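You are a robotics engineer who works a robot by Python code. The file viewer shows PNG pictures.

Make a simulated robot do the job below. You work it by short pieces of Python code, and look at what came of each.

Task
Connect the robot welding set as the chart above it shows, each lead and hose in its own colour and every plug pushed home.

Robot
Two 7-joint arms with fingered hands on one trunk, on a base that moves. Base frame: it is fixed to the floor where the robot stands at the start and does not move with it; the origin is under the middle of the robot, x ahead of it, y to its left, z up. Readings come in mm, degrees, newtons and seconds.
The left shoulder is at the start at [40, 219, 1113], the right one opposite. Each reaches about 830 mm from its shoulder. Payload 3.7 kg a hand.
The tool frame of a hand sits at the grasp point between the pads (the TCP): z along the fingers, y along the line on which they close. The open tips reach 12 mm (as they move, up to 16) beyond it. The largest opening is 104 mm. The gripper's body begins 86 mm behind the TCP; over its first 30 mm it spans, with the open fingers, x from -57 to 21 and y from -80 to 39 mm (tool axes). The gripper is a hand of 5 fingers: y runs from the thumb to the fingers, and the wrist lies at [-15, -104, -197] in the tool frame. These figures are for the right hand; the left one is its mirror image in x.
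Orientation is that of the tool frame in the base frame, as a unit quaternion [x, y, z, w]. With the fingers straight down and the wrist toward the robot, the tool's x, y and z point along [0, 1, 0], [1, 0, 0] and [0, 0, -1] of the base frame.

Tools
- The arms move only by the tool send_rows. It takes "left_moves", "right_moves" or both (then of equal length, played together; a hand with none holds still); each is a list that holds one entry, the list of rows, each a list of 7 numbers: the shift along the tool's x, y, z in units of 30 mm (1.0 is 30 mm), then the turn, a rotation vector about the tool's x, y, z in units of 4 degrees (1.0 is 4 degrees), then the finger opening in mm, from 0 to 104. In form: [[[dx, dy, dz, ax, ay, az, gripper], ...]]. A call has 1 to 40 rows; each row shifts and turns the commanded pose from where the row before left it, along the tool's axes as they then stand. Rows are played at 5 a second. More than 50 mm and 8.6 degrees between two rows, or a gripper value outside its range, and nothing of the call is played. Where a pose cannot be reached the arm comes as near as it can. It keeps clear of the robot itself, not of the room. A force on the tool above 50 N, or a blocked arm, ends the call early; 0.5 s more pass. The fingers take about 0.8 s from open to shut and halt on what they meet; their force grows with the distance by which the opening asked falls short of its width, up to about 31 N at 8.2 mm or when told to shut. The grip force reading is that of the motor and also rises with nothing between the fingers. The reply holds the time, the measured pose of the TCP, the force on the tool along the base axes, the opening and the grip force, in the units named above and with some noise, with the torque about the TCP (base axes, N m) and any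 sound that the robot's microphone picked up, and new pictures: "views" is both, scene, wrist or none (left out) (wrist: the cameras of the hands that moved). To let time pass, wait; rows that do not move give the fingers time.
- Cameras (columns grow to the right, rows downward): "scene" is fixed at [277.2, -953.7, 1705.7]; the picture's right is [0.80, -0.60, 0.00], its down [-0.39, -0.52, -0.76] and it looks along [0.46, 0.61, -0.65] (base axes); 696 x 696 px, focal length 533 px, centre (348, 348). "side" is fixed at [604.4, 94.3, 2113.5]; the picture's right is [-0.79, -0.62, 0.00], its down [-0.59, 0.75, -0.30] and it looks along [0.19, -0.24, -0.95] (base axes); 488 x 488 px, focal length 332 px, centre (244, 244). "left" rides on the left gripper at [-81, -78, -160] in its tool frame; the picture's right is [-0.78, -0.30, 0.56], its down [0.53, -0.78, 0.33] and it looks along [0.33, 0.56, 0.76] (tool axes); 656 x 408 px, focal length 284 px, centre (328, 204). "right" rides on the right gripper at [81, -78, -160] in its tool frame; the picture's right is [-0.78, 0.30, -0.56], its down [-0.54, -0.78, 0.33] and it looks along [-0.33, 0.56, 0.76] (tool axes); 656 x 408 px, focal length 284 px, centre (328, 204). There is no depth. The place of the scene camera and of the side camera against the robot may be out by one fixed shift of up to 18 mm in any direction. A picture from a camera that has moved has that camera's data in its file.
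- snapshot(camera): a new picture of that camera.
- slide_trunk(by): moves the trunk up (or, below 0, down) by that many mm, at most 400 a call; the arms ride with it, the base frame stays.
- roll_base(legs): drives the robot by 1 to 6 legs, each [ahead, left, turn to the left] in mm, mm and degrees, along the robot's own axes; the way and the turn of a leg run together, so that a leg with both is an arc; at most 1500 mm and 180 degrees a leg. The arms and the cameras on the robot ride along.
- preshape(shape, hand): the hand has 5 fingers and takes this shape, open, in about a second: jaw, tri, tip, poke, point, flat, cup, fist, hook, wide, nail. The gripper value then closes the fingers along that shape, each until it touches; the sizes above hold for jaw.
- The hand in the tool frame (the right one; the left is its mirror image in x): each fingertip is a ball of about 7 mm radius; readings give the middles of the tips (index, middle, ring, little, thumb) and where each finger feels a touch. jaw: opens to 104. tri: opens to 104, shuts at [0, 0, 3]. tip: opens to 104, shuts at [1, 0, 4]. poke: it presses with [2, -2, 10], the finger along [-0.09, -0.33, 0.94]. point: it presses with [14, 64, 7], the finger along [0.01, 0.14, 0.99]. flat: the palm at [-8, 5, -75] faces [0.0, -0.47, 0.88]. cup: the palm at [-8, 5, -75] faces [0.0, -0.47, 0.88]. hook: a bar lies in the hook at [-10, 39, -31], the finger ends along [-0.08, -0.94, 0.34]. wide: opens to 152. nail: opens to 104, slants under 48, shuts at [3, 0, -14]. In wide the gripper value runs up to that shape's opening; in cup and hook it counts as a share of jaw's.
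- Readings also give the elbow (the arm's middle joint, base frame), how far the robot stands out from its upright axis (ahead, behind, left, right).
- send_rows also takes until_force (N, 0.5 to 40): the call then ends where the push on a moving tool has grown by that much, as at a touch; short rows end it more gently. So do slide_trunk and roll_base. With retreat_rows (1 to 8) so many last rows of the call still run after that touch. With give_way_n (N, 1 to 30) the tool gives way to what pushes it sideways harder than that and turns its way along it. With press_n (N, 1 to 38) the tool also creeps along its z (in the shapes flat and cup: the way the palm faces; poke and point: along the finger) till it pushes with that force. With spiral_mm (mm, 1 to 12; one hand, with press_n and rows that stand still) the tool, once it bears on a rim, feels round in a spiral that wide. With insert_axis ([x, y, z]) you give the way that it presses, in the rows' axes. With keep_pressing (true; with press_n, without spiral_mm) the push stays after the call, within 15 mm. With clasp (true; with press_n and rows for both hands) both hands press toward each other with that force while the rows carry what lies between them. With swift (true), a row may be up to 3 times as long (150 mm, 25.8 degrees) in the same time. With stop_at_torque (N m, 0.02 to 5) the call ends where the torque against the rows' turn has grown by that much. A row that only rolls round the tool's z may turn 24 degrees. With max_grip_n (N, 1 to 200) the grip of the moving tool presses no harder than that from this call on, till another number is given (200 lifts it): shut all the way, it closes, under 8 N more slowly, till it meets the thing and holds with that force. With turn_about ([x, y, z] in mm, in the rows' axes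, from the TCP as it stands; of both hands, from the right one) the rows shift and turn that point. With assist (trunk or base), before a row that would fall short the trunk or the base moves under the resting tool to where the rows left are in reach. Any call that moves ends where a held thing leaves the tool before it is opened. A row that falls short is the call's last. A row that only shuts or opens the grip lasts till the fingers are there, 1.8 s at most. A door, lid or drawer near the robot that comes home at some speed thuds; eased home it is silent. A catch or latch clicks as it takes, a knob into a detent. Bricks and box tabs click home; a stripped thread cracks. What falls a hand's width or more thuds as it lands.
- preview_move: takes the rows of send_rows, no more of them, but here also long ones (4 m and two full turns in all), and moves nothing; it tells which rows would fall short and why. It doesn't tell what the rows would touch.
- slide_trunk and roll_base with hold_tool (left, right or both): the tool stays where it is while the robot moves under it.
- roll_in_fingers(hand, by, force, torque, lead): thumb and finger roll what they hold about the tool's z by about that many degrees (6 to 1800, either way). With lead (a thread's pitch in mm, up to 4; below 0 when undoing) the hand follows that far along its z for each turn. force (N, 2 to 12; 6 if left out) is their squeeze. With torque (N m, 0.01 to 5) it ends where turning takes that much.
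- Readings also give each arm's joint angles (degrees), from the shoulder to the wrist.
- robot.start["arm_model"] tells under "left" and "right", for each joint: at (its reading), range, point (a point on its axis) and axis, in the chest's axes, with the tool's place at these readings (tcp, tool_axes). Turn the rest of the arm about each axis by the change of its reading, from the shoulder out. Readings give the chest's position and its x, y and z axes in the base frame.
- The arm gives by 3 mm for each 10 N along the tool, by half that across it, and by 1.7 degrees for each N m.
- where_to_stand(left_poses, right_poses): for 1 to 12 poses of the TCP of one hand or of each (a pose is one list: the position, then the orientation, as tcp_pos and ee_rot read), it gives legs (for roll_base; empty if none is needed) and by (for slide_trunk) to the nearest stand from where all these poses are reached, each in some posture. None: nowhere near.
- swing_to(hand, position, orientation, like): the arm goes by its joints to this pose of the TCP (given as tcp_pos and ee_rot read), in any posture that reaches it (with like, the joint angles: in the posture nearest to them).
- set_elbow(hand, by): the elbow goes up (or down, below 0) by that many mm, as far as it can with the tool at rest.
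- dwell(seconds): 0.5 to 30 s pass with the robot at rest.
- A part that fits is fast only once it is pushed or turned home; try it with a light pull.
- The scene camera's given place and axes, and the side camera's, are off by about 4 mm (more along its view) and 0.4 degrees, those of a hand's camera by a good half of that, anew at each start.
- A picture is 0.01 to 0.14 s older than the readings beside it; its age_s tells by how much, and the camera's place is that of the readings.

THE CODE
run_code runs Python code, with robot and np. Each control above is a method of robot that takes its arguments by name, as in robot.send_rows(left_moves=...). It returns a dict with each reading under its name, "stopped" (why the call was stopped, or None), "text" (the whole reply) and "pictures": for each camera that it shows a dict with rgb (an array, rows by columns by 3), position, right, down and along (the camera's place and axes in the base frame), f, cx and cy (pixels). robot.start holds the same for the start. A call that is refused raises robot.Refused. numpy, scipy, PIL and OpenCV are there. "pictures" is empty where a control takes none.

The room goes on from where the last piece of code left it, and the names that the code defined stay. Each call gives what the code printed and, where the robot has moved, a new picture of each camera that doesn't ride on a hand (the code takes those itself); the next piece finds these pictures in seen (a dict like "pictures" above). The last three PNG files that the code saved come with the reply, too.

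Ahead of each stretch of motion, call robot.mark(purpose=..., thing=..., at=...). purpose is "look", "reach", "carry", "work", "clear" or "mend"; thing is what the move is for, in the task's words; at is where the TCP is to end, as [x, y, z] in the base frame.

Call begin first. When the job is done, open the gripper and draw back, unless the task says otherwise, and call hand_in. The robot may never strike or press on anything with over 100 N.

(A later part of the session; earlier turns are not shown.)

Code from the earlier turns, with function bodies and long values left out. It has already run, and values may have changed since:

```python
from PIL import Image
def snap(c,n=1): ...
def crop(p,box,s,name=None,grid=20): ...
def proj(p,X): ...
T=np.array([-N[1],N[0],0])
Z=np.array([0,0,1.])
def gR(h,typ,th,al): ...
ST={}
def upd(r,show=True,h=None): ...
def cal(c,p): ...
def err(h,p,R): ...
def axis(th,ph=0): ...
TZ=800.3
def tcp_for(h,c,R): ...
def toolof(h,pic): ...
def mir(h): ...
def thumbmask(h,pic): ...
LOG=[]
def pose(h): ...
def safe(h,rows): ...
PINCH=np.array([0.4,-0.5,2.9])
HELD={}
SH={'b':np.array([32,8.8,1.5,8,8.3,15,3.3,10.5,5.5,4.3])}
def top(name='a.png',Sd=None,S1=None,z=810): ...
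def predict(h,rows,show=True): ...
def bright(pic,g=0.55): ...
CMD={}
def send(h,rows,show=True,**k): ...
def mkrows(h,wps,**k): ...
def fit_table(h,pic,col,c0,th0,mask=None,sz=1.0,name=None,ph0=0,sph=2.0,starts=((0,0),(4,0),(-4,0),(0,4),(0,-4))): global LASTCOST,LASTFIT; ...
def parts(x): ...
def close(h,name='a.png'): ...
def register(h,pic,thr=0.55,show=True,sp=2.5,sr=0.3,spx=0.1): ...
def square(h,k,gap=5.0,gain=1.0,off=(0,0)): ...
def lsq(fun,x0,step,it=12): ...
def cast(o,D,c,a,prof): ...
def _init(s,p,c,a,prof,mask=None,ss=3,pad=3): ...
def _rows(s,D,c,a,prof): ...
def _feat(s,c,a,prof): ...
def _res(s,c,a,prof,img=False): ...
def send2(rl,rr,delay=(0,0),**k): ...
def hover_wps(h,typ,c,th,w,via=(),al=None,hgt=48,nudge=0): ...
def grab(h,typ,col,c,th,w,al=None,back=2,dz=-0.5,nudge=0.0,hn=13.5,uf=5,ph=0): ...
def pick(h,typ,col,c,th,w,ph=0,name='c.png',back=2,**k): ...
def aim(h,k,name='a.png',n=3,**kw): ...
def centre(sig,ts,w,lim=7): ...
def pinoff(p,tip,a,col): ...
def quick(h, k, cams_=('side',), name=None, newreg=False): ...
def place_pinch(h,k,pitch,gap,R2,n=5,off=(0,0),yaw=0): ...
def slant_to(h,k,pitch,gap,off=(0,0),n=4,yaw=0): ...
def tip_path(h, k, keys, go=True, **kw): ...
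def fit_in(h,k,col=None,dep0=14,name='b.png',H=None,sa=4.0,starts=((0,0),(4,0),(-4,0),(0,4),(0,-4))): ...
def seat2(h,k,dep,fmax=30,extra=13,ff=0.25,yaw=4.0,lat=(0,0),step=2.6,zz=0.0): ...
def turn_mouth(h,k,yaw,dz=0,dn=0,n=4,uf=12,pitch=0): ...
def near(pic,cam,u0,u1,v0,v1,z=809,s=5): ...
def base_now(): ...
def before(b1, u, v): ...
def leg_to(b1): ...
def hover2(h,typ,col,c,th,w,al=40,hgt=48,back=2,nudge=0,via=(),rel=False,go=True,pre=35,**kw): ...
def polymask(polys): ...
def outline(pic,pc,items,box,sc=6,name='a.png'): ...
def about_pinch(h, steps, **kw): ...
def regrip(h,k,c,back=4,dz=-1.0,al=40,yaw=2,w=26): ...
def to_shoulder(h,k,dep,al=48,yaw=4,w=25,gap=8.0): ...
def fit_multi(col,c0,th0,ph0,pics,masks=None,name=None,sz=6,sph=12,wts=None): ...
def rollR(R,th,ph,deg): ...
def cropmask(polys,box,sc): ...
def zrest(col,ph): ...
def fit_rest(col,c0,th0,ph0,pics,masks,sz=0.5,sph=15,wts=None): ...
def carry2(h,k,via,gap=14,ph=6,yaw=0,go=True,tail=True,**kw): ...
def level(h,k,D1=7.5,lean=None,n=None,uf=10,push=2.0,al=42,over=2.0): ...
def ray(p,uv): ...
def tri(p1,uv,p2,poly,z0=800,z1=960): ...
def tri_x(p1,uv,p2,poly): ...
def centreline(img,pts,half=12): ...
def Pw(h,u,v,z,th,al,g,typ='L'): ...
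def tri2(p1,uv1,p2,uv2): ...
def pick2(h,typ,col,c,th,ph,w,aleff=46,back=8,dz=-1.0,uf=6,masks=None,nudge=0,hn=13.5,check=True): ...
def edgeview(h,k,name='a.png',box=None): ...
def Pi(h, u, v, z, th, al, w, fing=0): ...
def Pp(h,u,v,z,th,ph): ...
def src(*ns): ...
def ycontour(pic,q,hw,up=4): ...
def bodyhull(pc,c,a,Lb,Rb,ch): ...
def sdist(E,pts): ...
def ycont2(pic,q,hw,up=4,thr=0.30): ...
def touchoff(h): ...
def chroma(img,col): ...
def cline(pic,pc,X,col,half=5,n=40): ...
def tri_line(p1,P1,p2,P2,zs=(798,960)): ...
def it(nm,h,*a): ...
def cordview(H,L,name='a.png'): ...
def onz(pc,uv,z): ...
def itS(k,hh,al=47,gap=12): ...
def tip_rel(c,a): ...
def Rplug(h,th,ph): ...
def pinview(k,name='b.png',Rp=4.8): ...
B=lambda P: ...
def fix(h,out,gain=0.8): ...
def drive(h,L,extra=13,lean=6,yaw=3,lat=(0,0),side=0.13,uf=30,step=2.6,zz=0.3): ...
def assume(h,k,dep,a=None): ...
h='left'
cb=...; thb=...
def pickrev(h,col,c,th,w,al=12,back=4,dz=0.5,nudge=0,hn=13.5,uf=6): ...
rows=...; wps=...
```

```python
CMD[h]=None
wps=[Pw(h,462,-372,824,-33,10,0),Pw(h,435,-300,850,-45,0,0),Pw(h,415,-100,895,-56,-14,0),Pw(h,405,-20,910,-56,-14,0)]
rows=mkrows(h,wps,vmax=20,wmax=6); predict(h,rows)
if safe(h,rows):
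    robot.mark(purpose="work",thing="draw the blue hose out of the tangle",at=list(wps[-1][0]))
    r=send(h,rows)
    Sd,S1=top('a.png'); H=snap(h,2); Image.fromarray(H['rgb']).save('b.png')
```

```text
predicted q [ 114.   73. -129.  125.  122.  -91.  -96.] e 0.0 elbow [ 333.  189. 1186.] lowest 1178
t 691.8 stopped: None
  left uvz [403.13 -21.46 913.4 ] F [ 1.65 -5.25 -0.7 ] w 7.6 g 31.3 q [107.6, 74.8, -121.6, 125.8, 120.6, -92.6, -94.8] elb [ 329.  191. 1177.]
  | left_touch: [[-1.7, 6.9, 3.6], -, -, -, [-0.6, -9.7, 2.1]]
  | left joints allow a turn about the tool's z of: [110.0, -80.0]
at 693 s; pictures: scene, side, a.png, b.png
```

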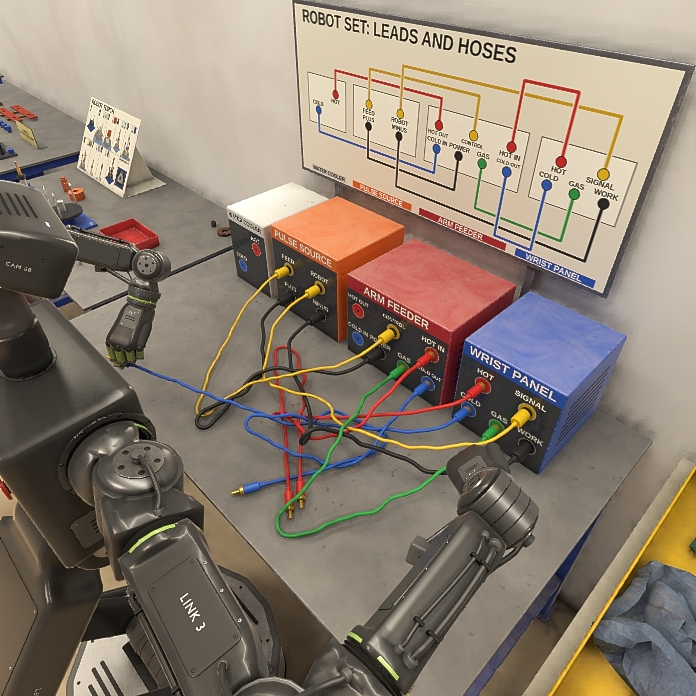

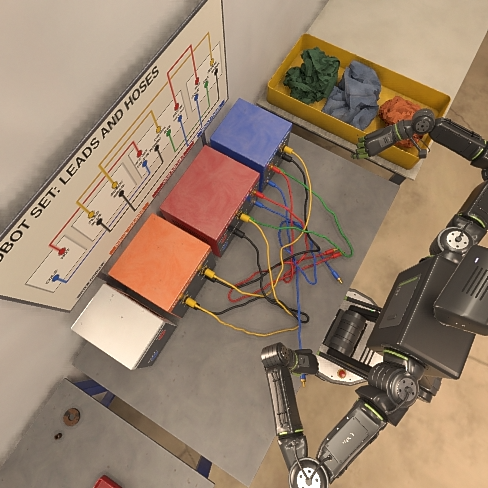

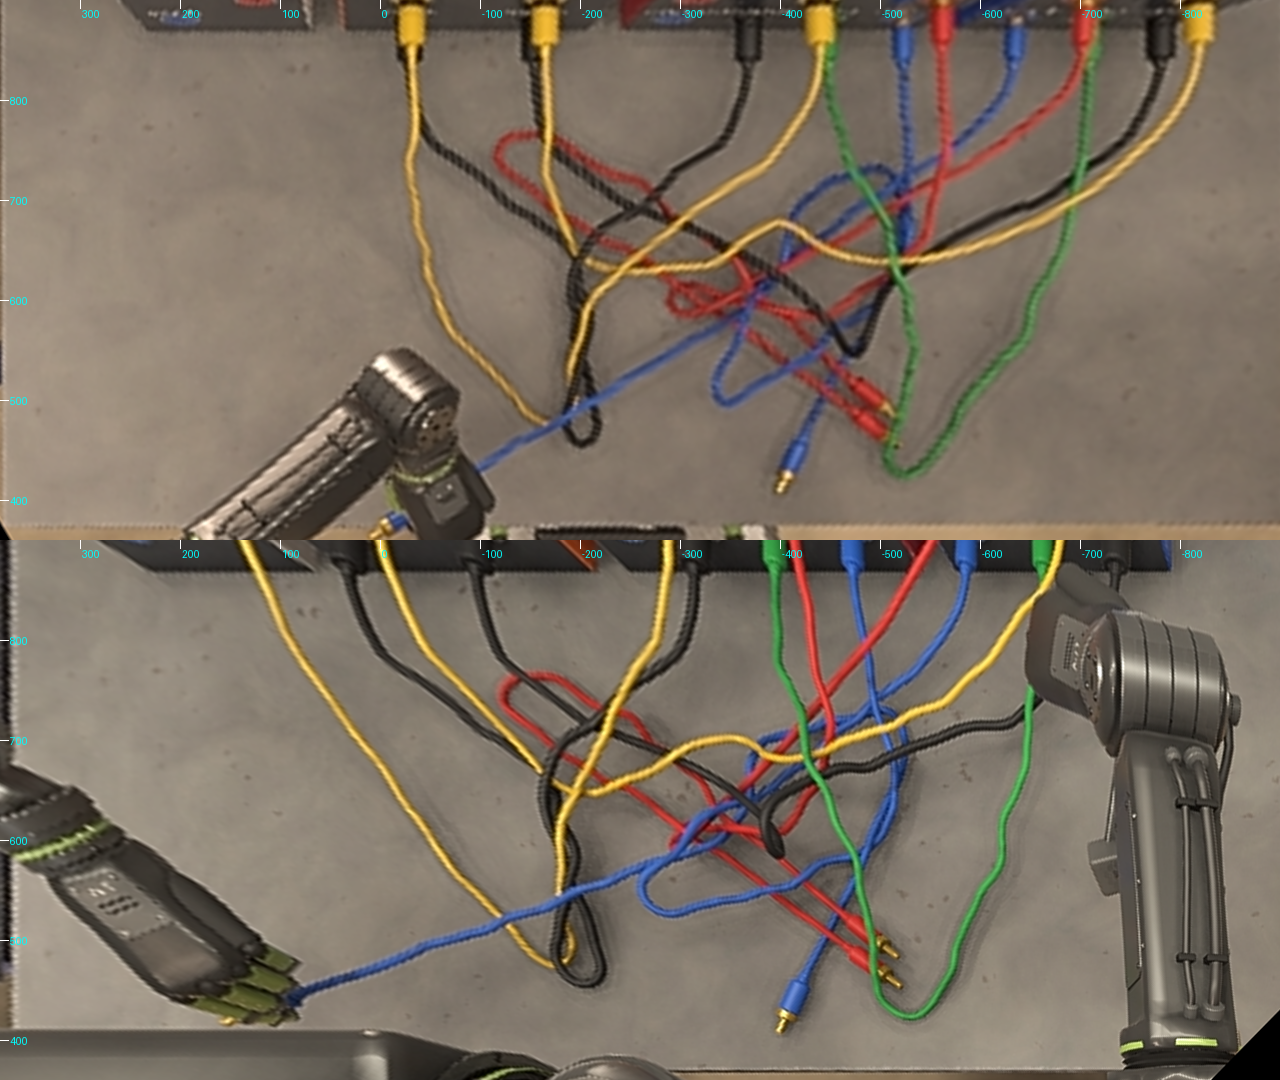

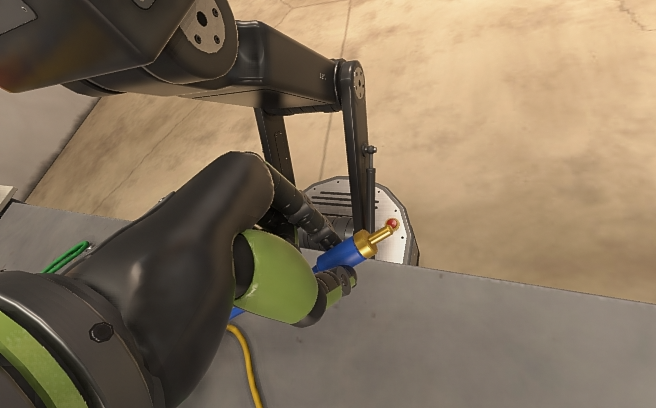

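```python
H=snap(h,5); LOG.append(('pull b',H,dict(ST))); print(ST['left_fingertips'],ST['left_touch'],ST['left_contact_force'])
b=(270,180,420,330); im=crop(bright(H),b,5,None,0); Image.fromarray(np.array(im)).save('a.png')
Sd=snap('side',12); S1=snap('scene',12)
Image.fromarray(np.hstack([near(Sd,'side',420,780,-600,-220,815,2),near(S1,'scene',420,780,-600,-220,815,2)])).save('b.png')
Image.fromarray(S1['rgb']).crop((230,380,430,530)).resize((1400,1050),Image.BICUBIC).save('c.png')
```

```text
[[-1.3, 10.4, 4.0], [10.0, -2.1, -59.1], [25.2, -4.5, -66.6], [37.1, -4.9, -71.1], [-1.4, -13.9, 2.1]] [[-1.7, 6.9, 3.6], None, None, None, [-0.6, -9.7, 2.1]] [2.3, -5.0, -0.7]
at 693 s; pictures: a.png, b.png, c.png
```

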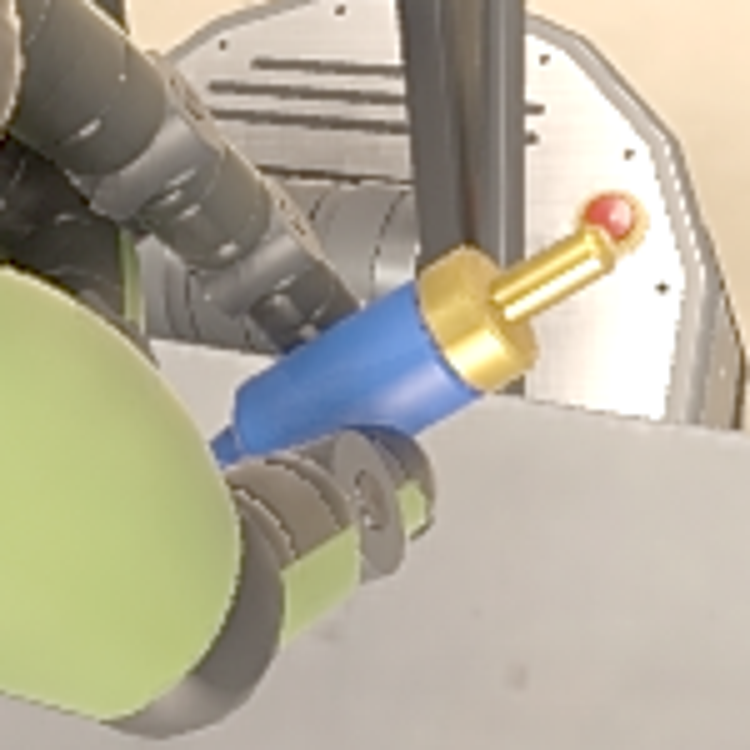

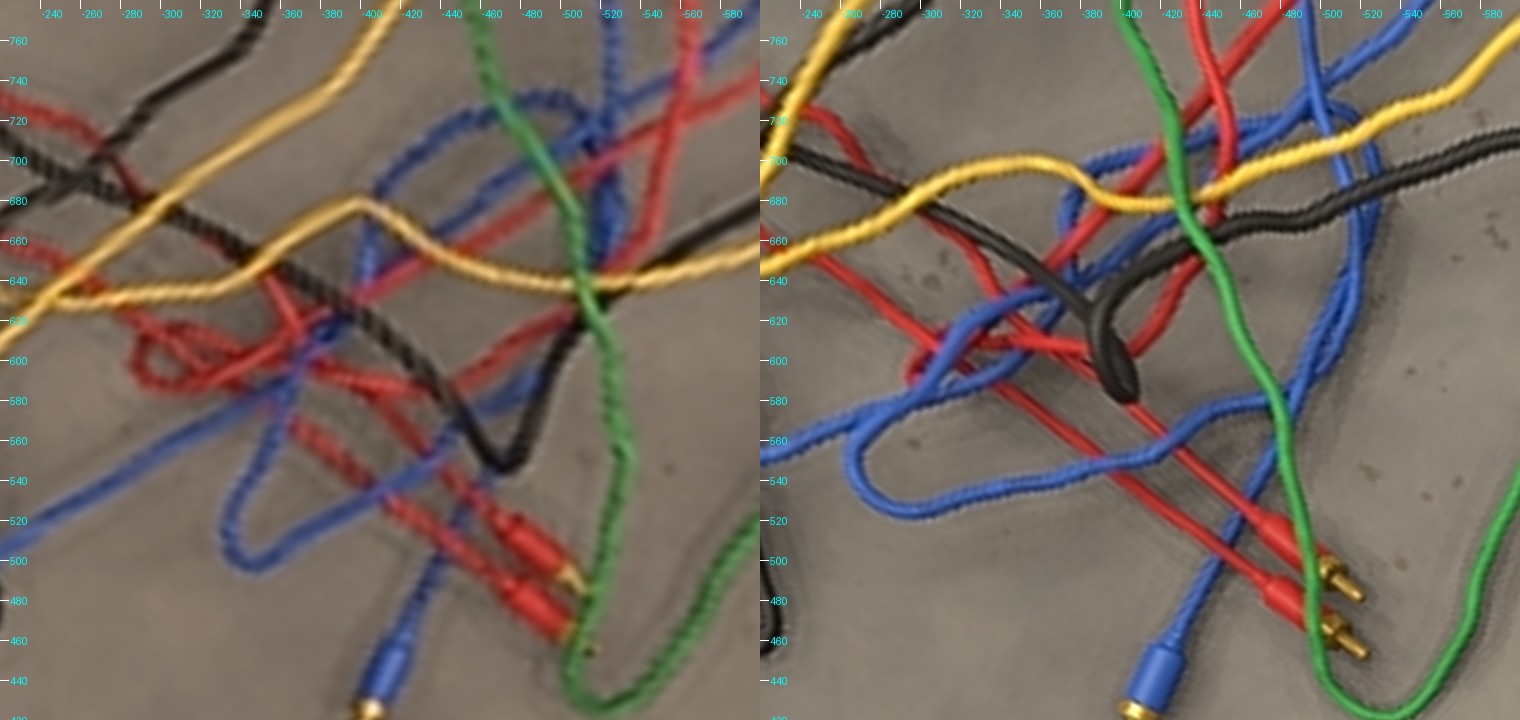

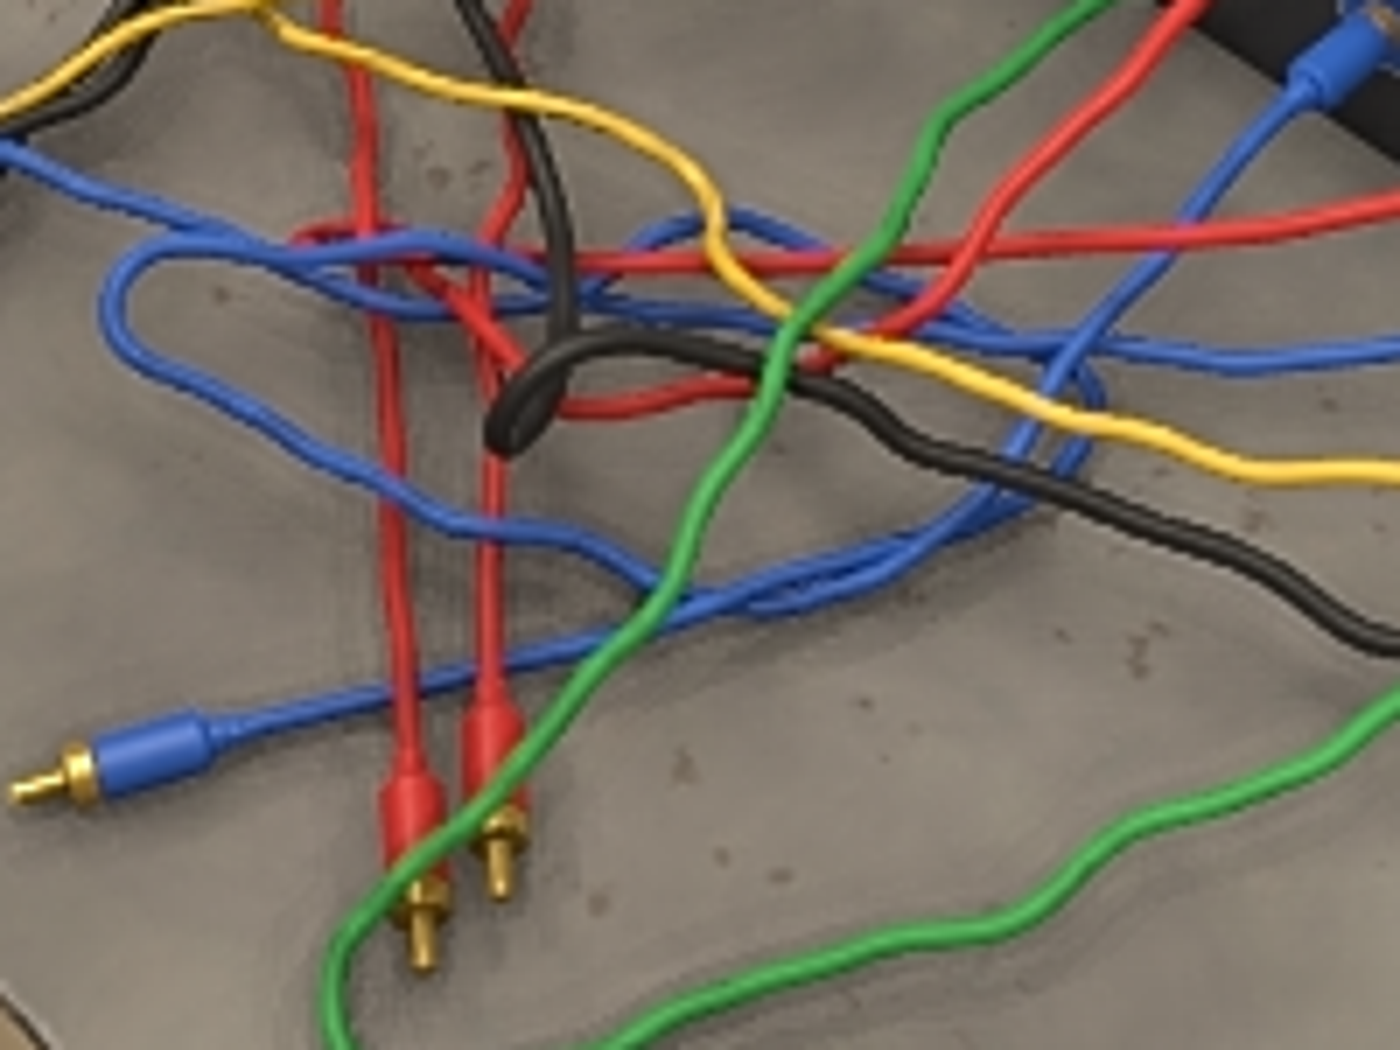

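```python
CMD[h]=None
wps=[Pw(h,385,10,865,-56,-14,0),Pw(h,360,75,850,-56,-14,0)]
rows=mkrows(h,wps,vmax=6,wmax=6,ease=1); predict(h,rows)
if safe(h,rows):
    robot.mark(purpose="work",thing="draw the blue hose out of the tangle",at=list(wps[-1][0]))
    r=send(h,rows,until_force=5)
    Sd,S1=top('a.png'); Image.fromarray(S1['rgb']).crop((230,380,430,530)).resize((1400,1050),Image.BICUBIC).save('c.png')
```

```text
predicted q [ 103.   92. -127.  121.  105.  -97. -113.] e 0.0 elbow [ 240.  209. 1146.] lowest 1146
t 699.6 stopped: None
  left uvz [358.07  75.64 850.4 ] F [ 0.41  0.05 -0.1 ] w 7.7 g 30.6 q [99.7, 92.0, -124.2, 120.9, 104.5, -96.9, -113.1] elb [ 237.  211. 1146.]
  | left_touch: [[-1.1, 7.2, 3.6], -, -, -, [0.3, -10.4, 2.5]]
  | left joints allow a turn about the tool's z of: [100.0, -120.0]
at 700 s; pictures: scene, side, a.png, c.png
```

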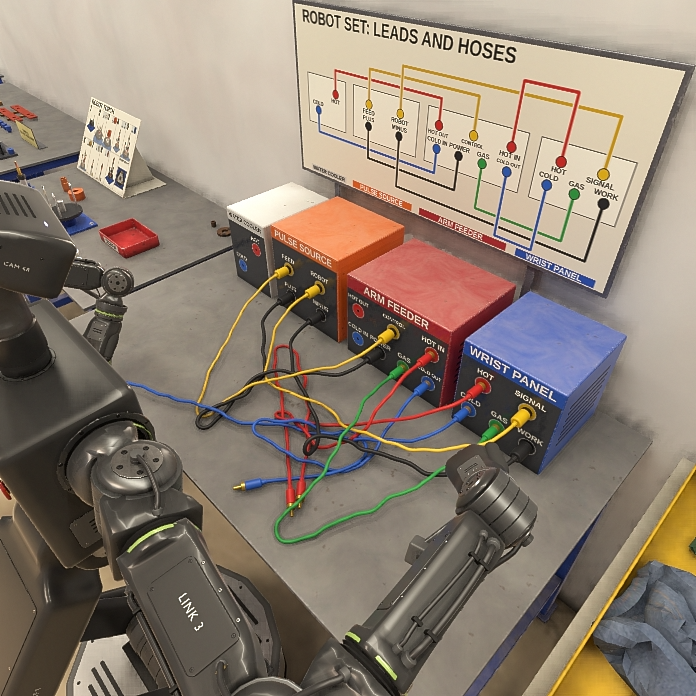

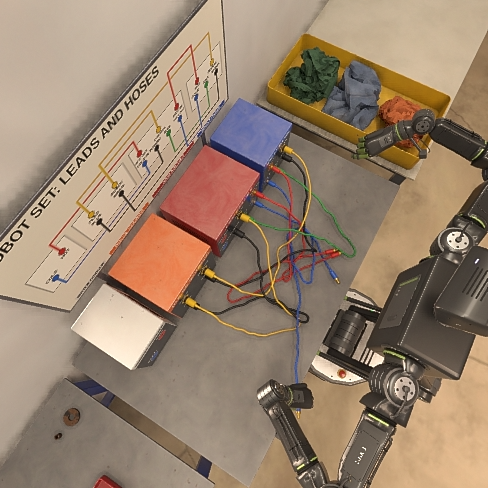

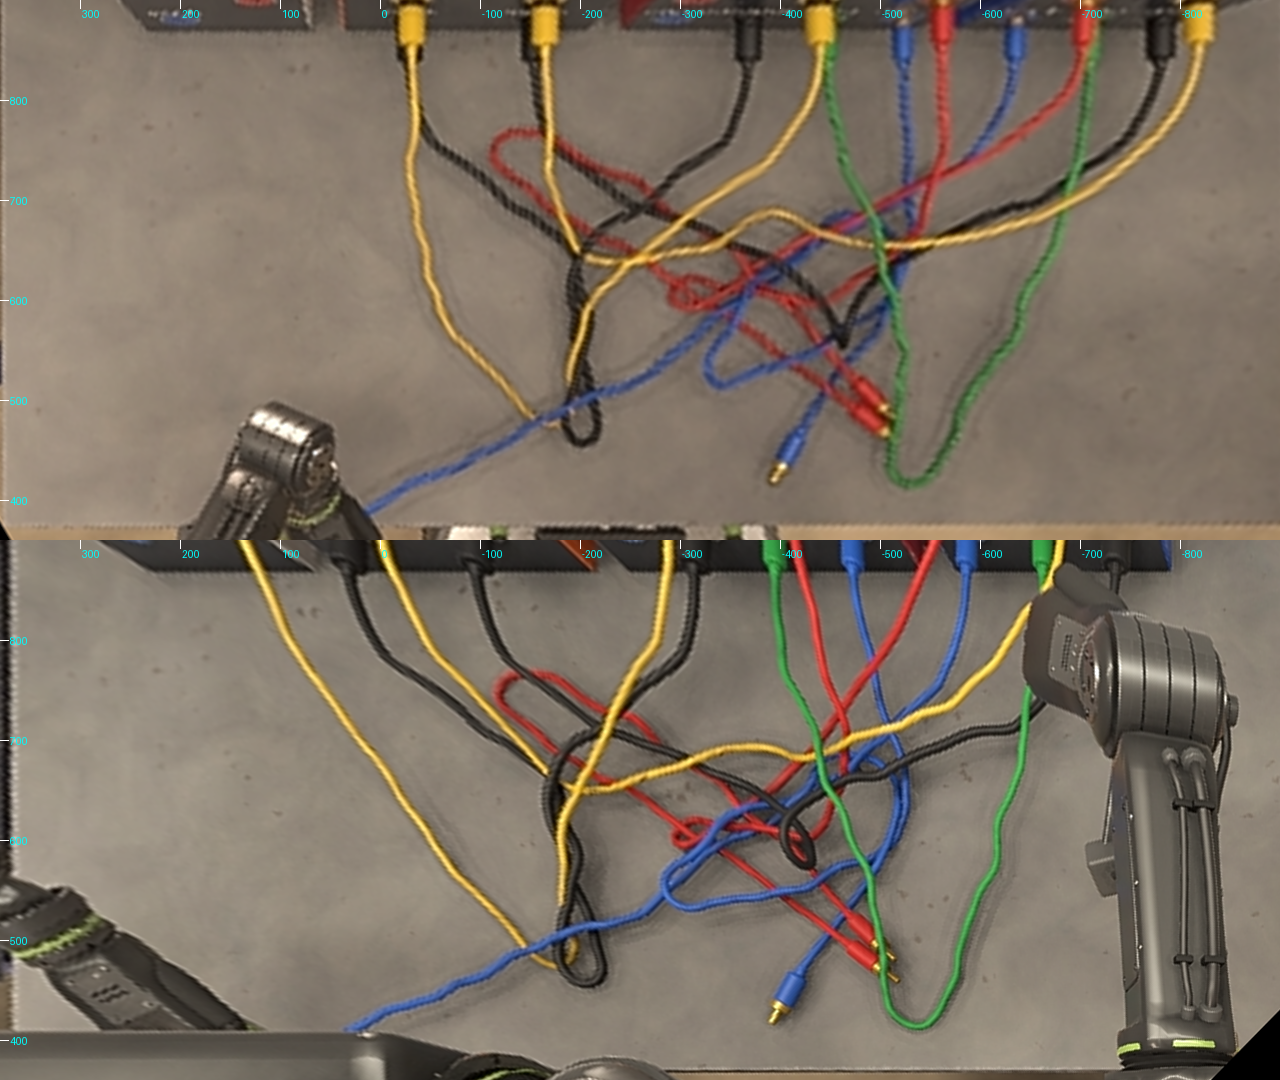

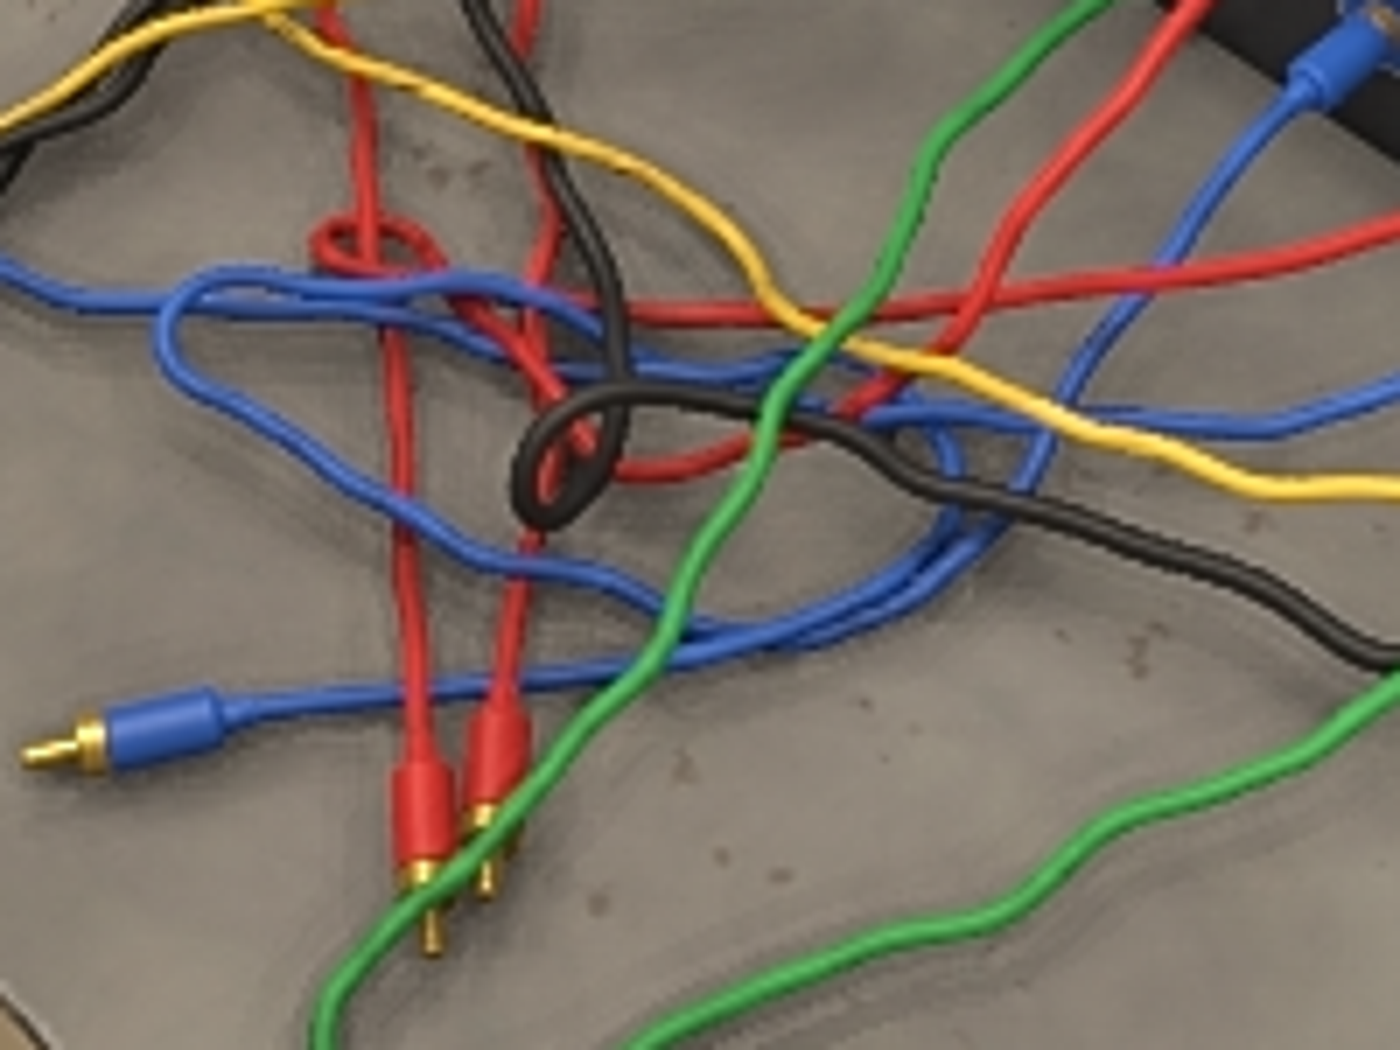

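```python
robot.mark(purpose="work",thing="draw the blue hose out of the tangle",at=list(pose(h)[0]+400*T))
r=robot.roll_base(legs=[leg_to((186,71,0))],until_force=7); upd(r); CMD.clear(); print(base_now())
Sd,S1=top('a.png'); Image.fromarray(S1['rgb']).crop((230,380,430,530)).resize((1400,1050),Image.BICUBIC).save('c.png')
```

```text
t 704.5 stopped: stopped in leg 1: the force on the tool changed by as much as was asked; the commanded pose now lies on the row's line, as far along as the tool got
  left uvz [358.86 206.49 850.3 ] F [ 2.32 -3.12 -1.  ] w 7.6 g 31.0 q [99.6, 91.4, -124.1, 121.1, 105.0, -96.4, -112.8] elb [ 237.  340. 1147.]
  right uvz [ 599.14 -672.24 1032.8 ] F [ 0.07 -0.21  0.2 ] w 58.8 g 0.0 q [76.7, 102.2, -69.3, 103.9, 120.0, -56.9, -80.4] elb [ 186. -724. 1176.]
  | left_touch: [[-1.5, 7.9, 4.3], -, -, -, [0.0, -10.9, 3.5]]
  | stopped in leg 1: the force on the tool changed by as much as was asked; the commanded pose now lies on the row's line, as far along as the tool got
(np.float64(186.55831468162123), np.float64(-193.7018462048134), 0.21999999999999975)
at 705 s; pictures: scene, side, a.png, c.png
```

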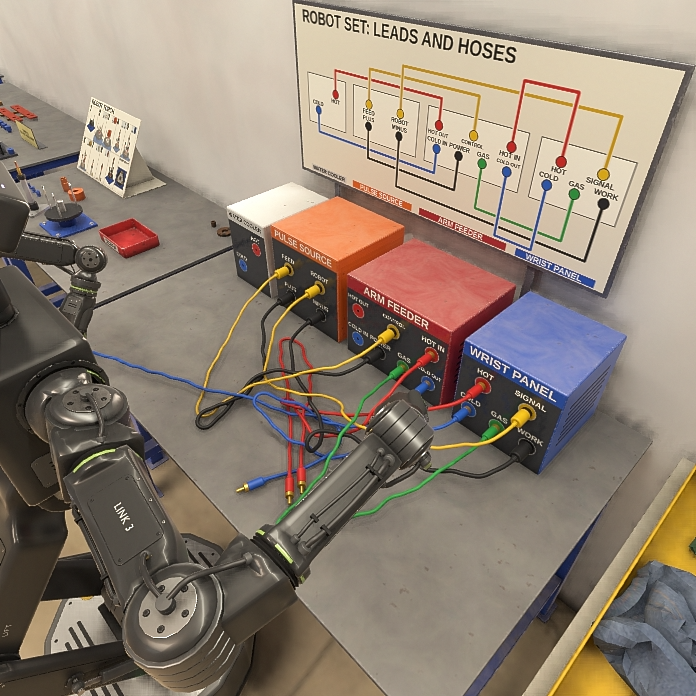

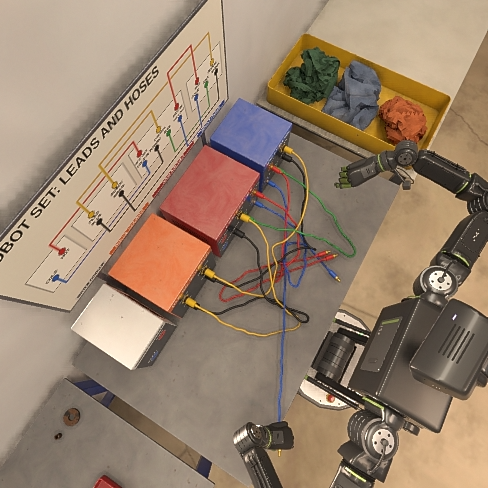

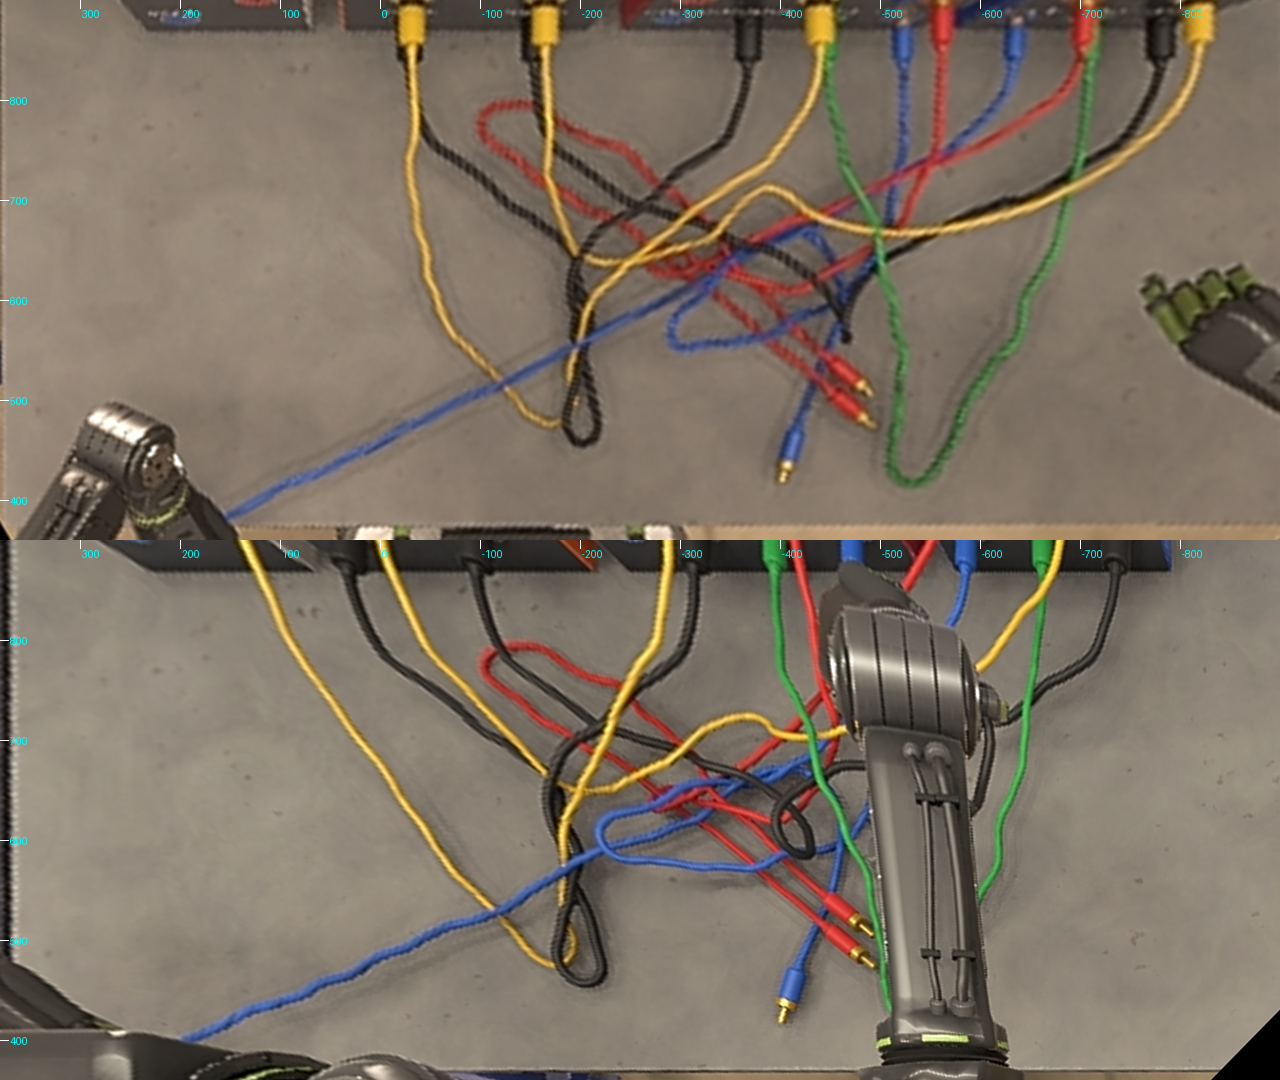

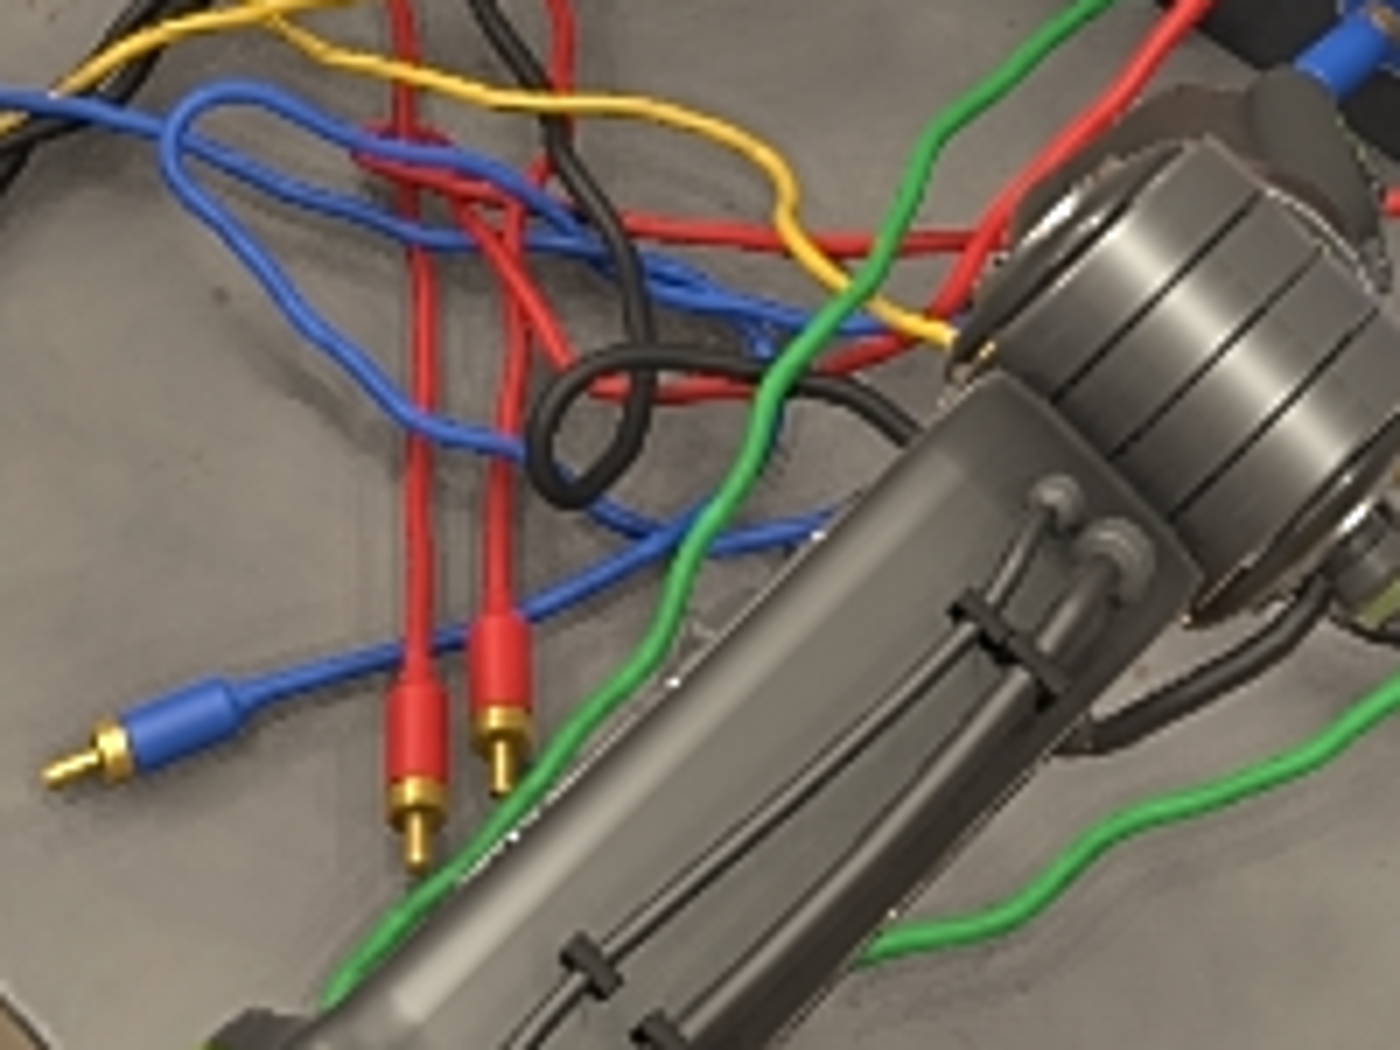

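```python
HR=snap('right',5); Image.fromarray(HR['rgb']).resize((1312,816),Image.BICUBIC).save('a.png')
Sd=snap('side',16); S1=snap('scene',16)
Image.fromarray(np.hstack([near(Sd,'side',460,760,-560,-230,820,2.4),near(S1,'scene',460,760,-560,-230,820,2.4)])).save('b.png')
r=robot.dwell(seconds=0.5) if 0 else None
print(ST['left_contact_force'])
```

```text
[2.7, -2.8, -1.0]
at 705 s; pictures: a.png, b.png
```

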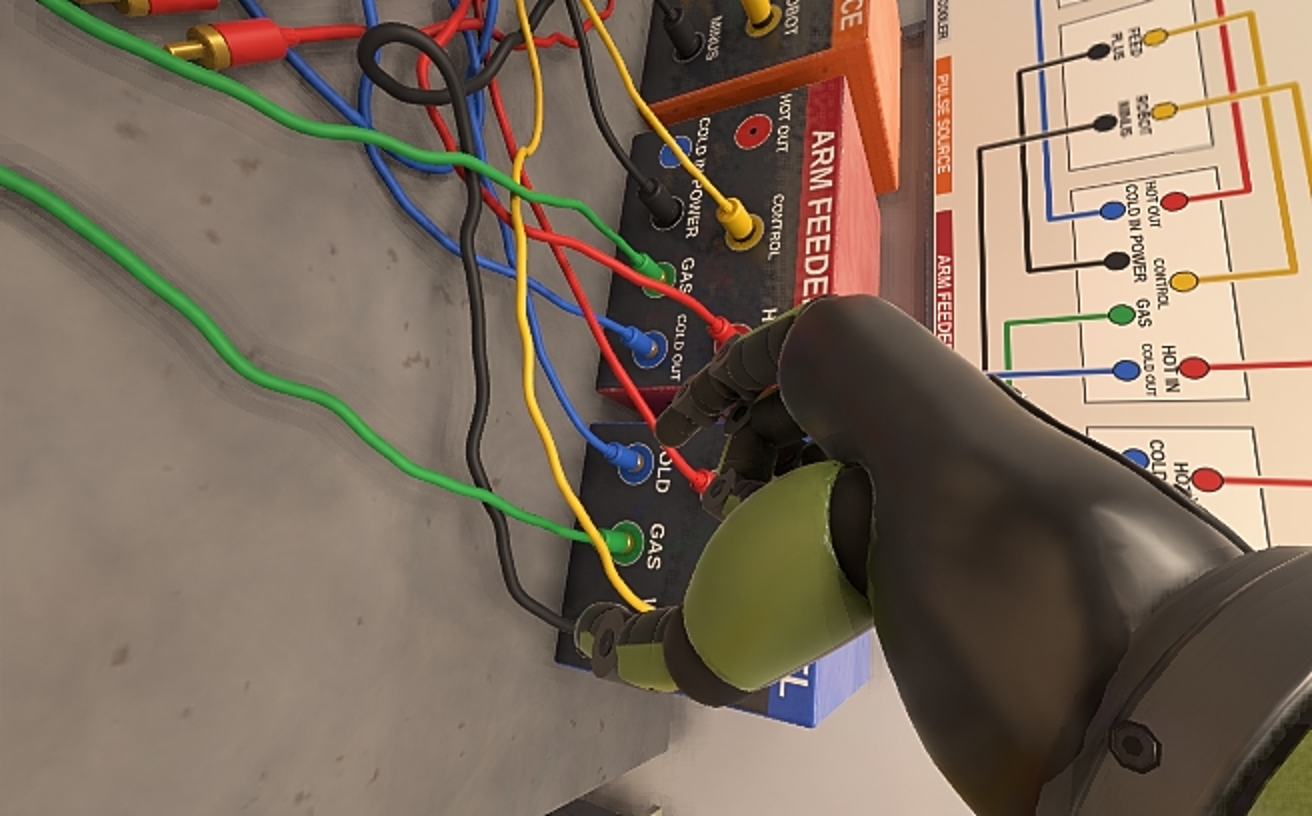

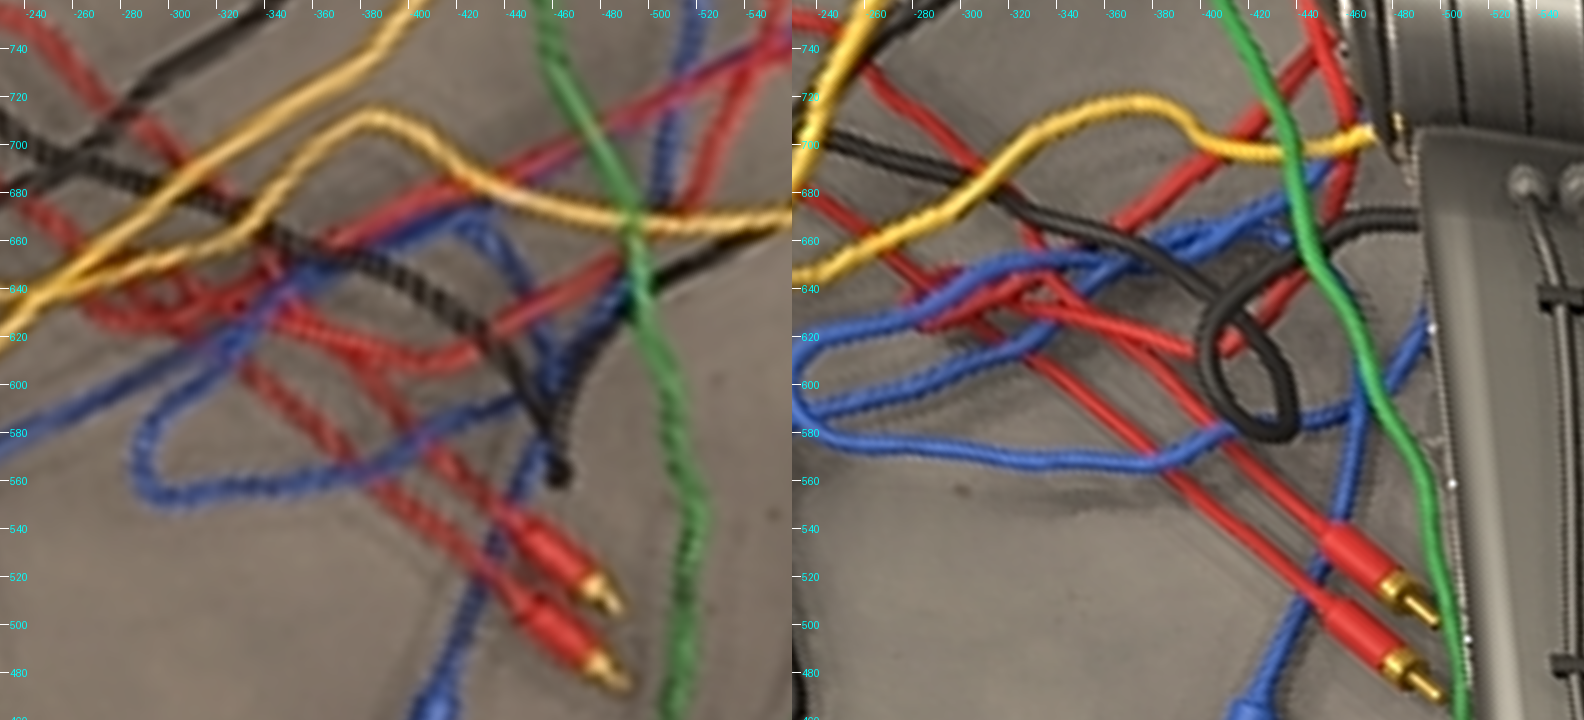

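```python
robot.mark(purpose="work",thing="draw the blue hose out of the tangle",at=list(pose(h)[0]+265*T))
r=robot.roll_base(legs=[leg_to((186,71,0))],until_force=7); upd(r); CMD.clear(); print(base_now())
Sd,S1=top('a.png'); HR=snap('right',3); Image.fromarray(HR['rgb']).resize((1312,816),Image.BICUBIC).save('b.png')
```

```text
t 708.5 stopped: stopped in leg 1: the force on the tool changed by as much as was asked; the commanded pose now lies on the row's line, as far along as the tool got
  left uvz [361.55 299.4  851.9 ] F [ 2.08 -4.2  -0.5 ] w 8.4 g 30.9 q [99.5, 90.7, -124.0, 121.5, 105.5, -95.7, -112.4] elb [ 243.  440. 1147.]
  right uvz [ 599.   -575.54 1033.6 ] F [-1.61  0.   -0.3 ] w 58.8 g 0.1 q [76.7, 102.2, -69.3, 103.9, 120.0, -56.9, -80.4] elb [ 187. -631. 1175.]
  | left_touch: [[-1.9, 6.6, 3.8], -, -, -, [-1.8, -10.0, 3.4]]
  | stopped in leg 1: the force on the tool changed by as much as was asked; the commanded pose now lies on the row's line, as far along as the tool got
(np.float64(188.09904216852823), np.float64(-96.41281209093657), 0.1200000000000001)
at 710 s; pictures: scene, side, a.png, b.png
```

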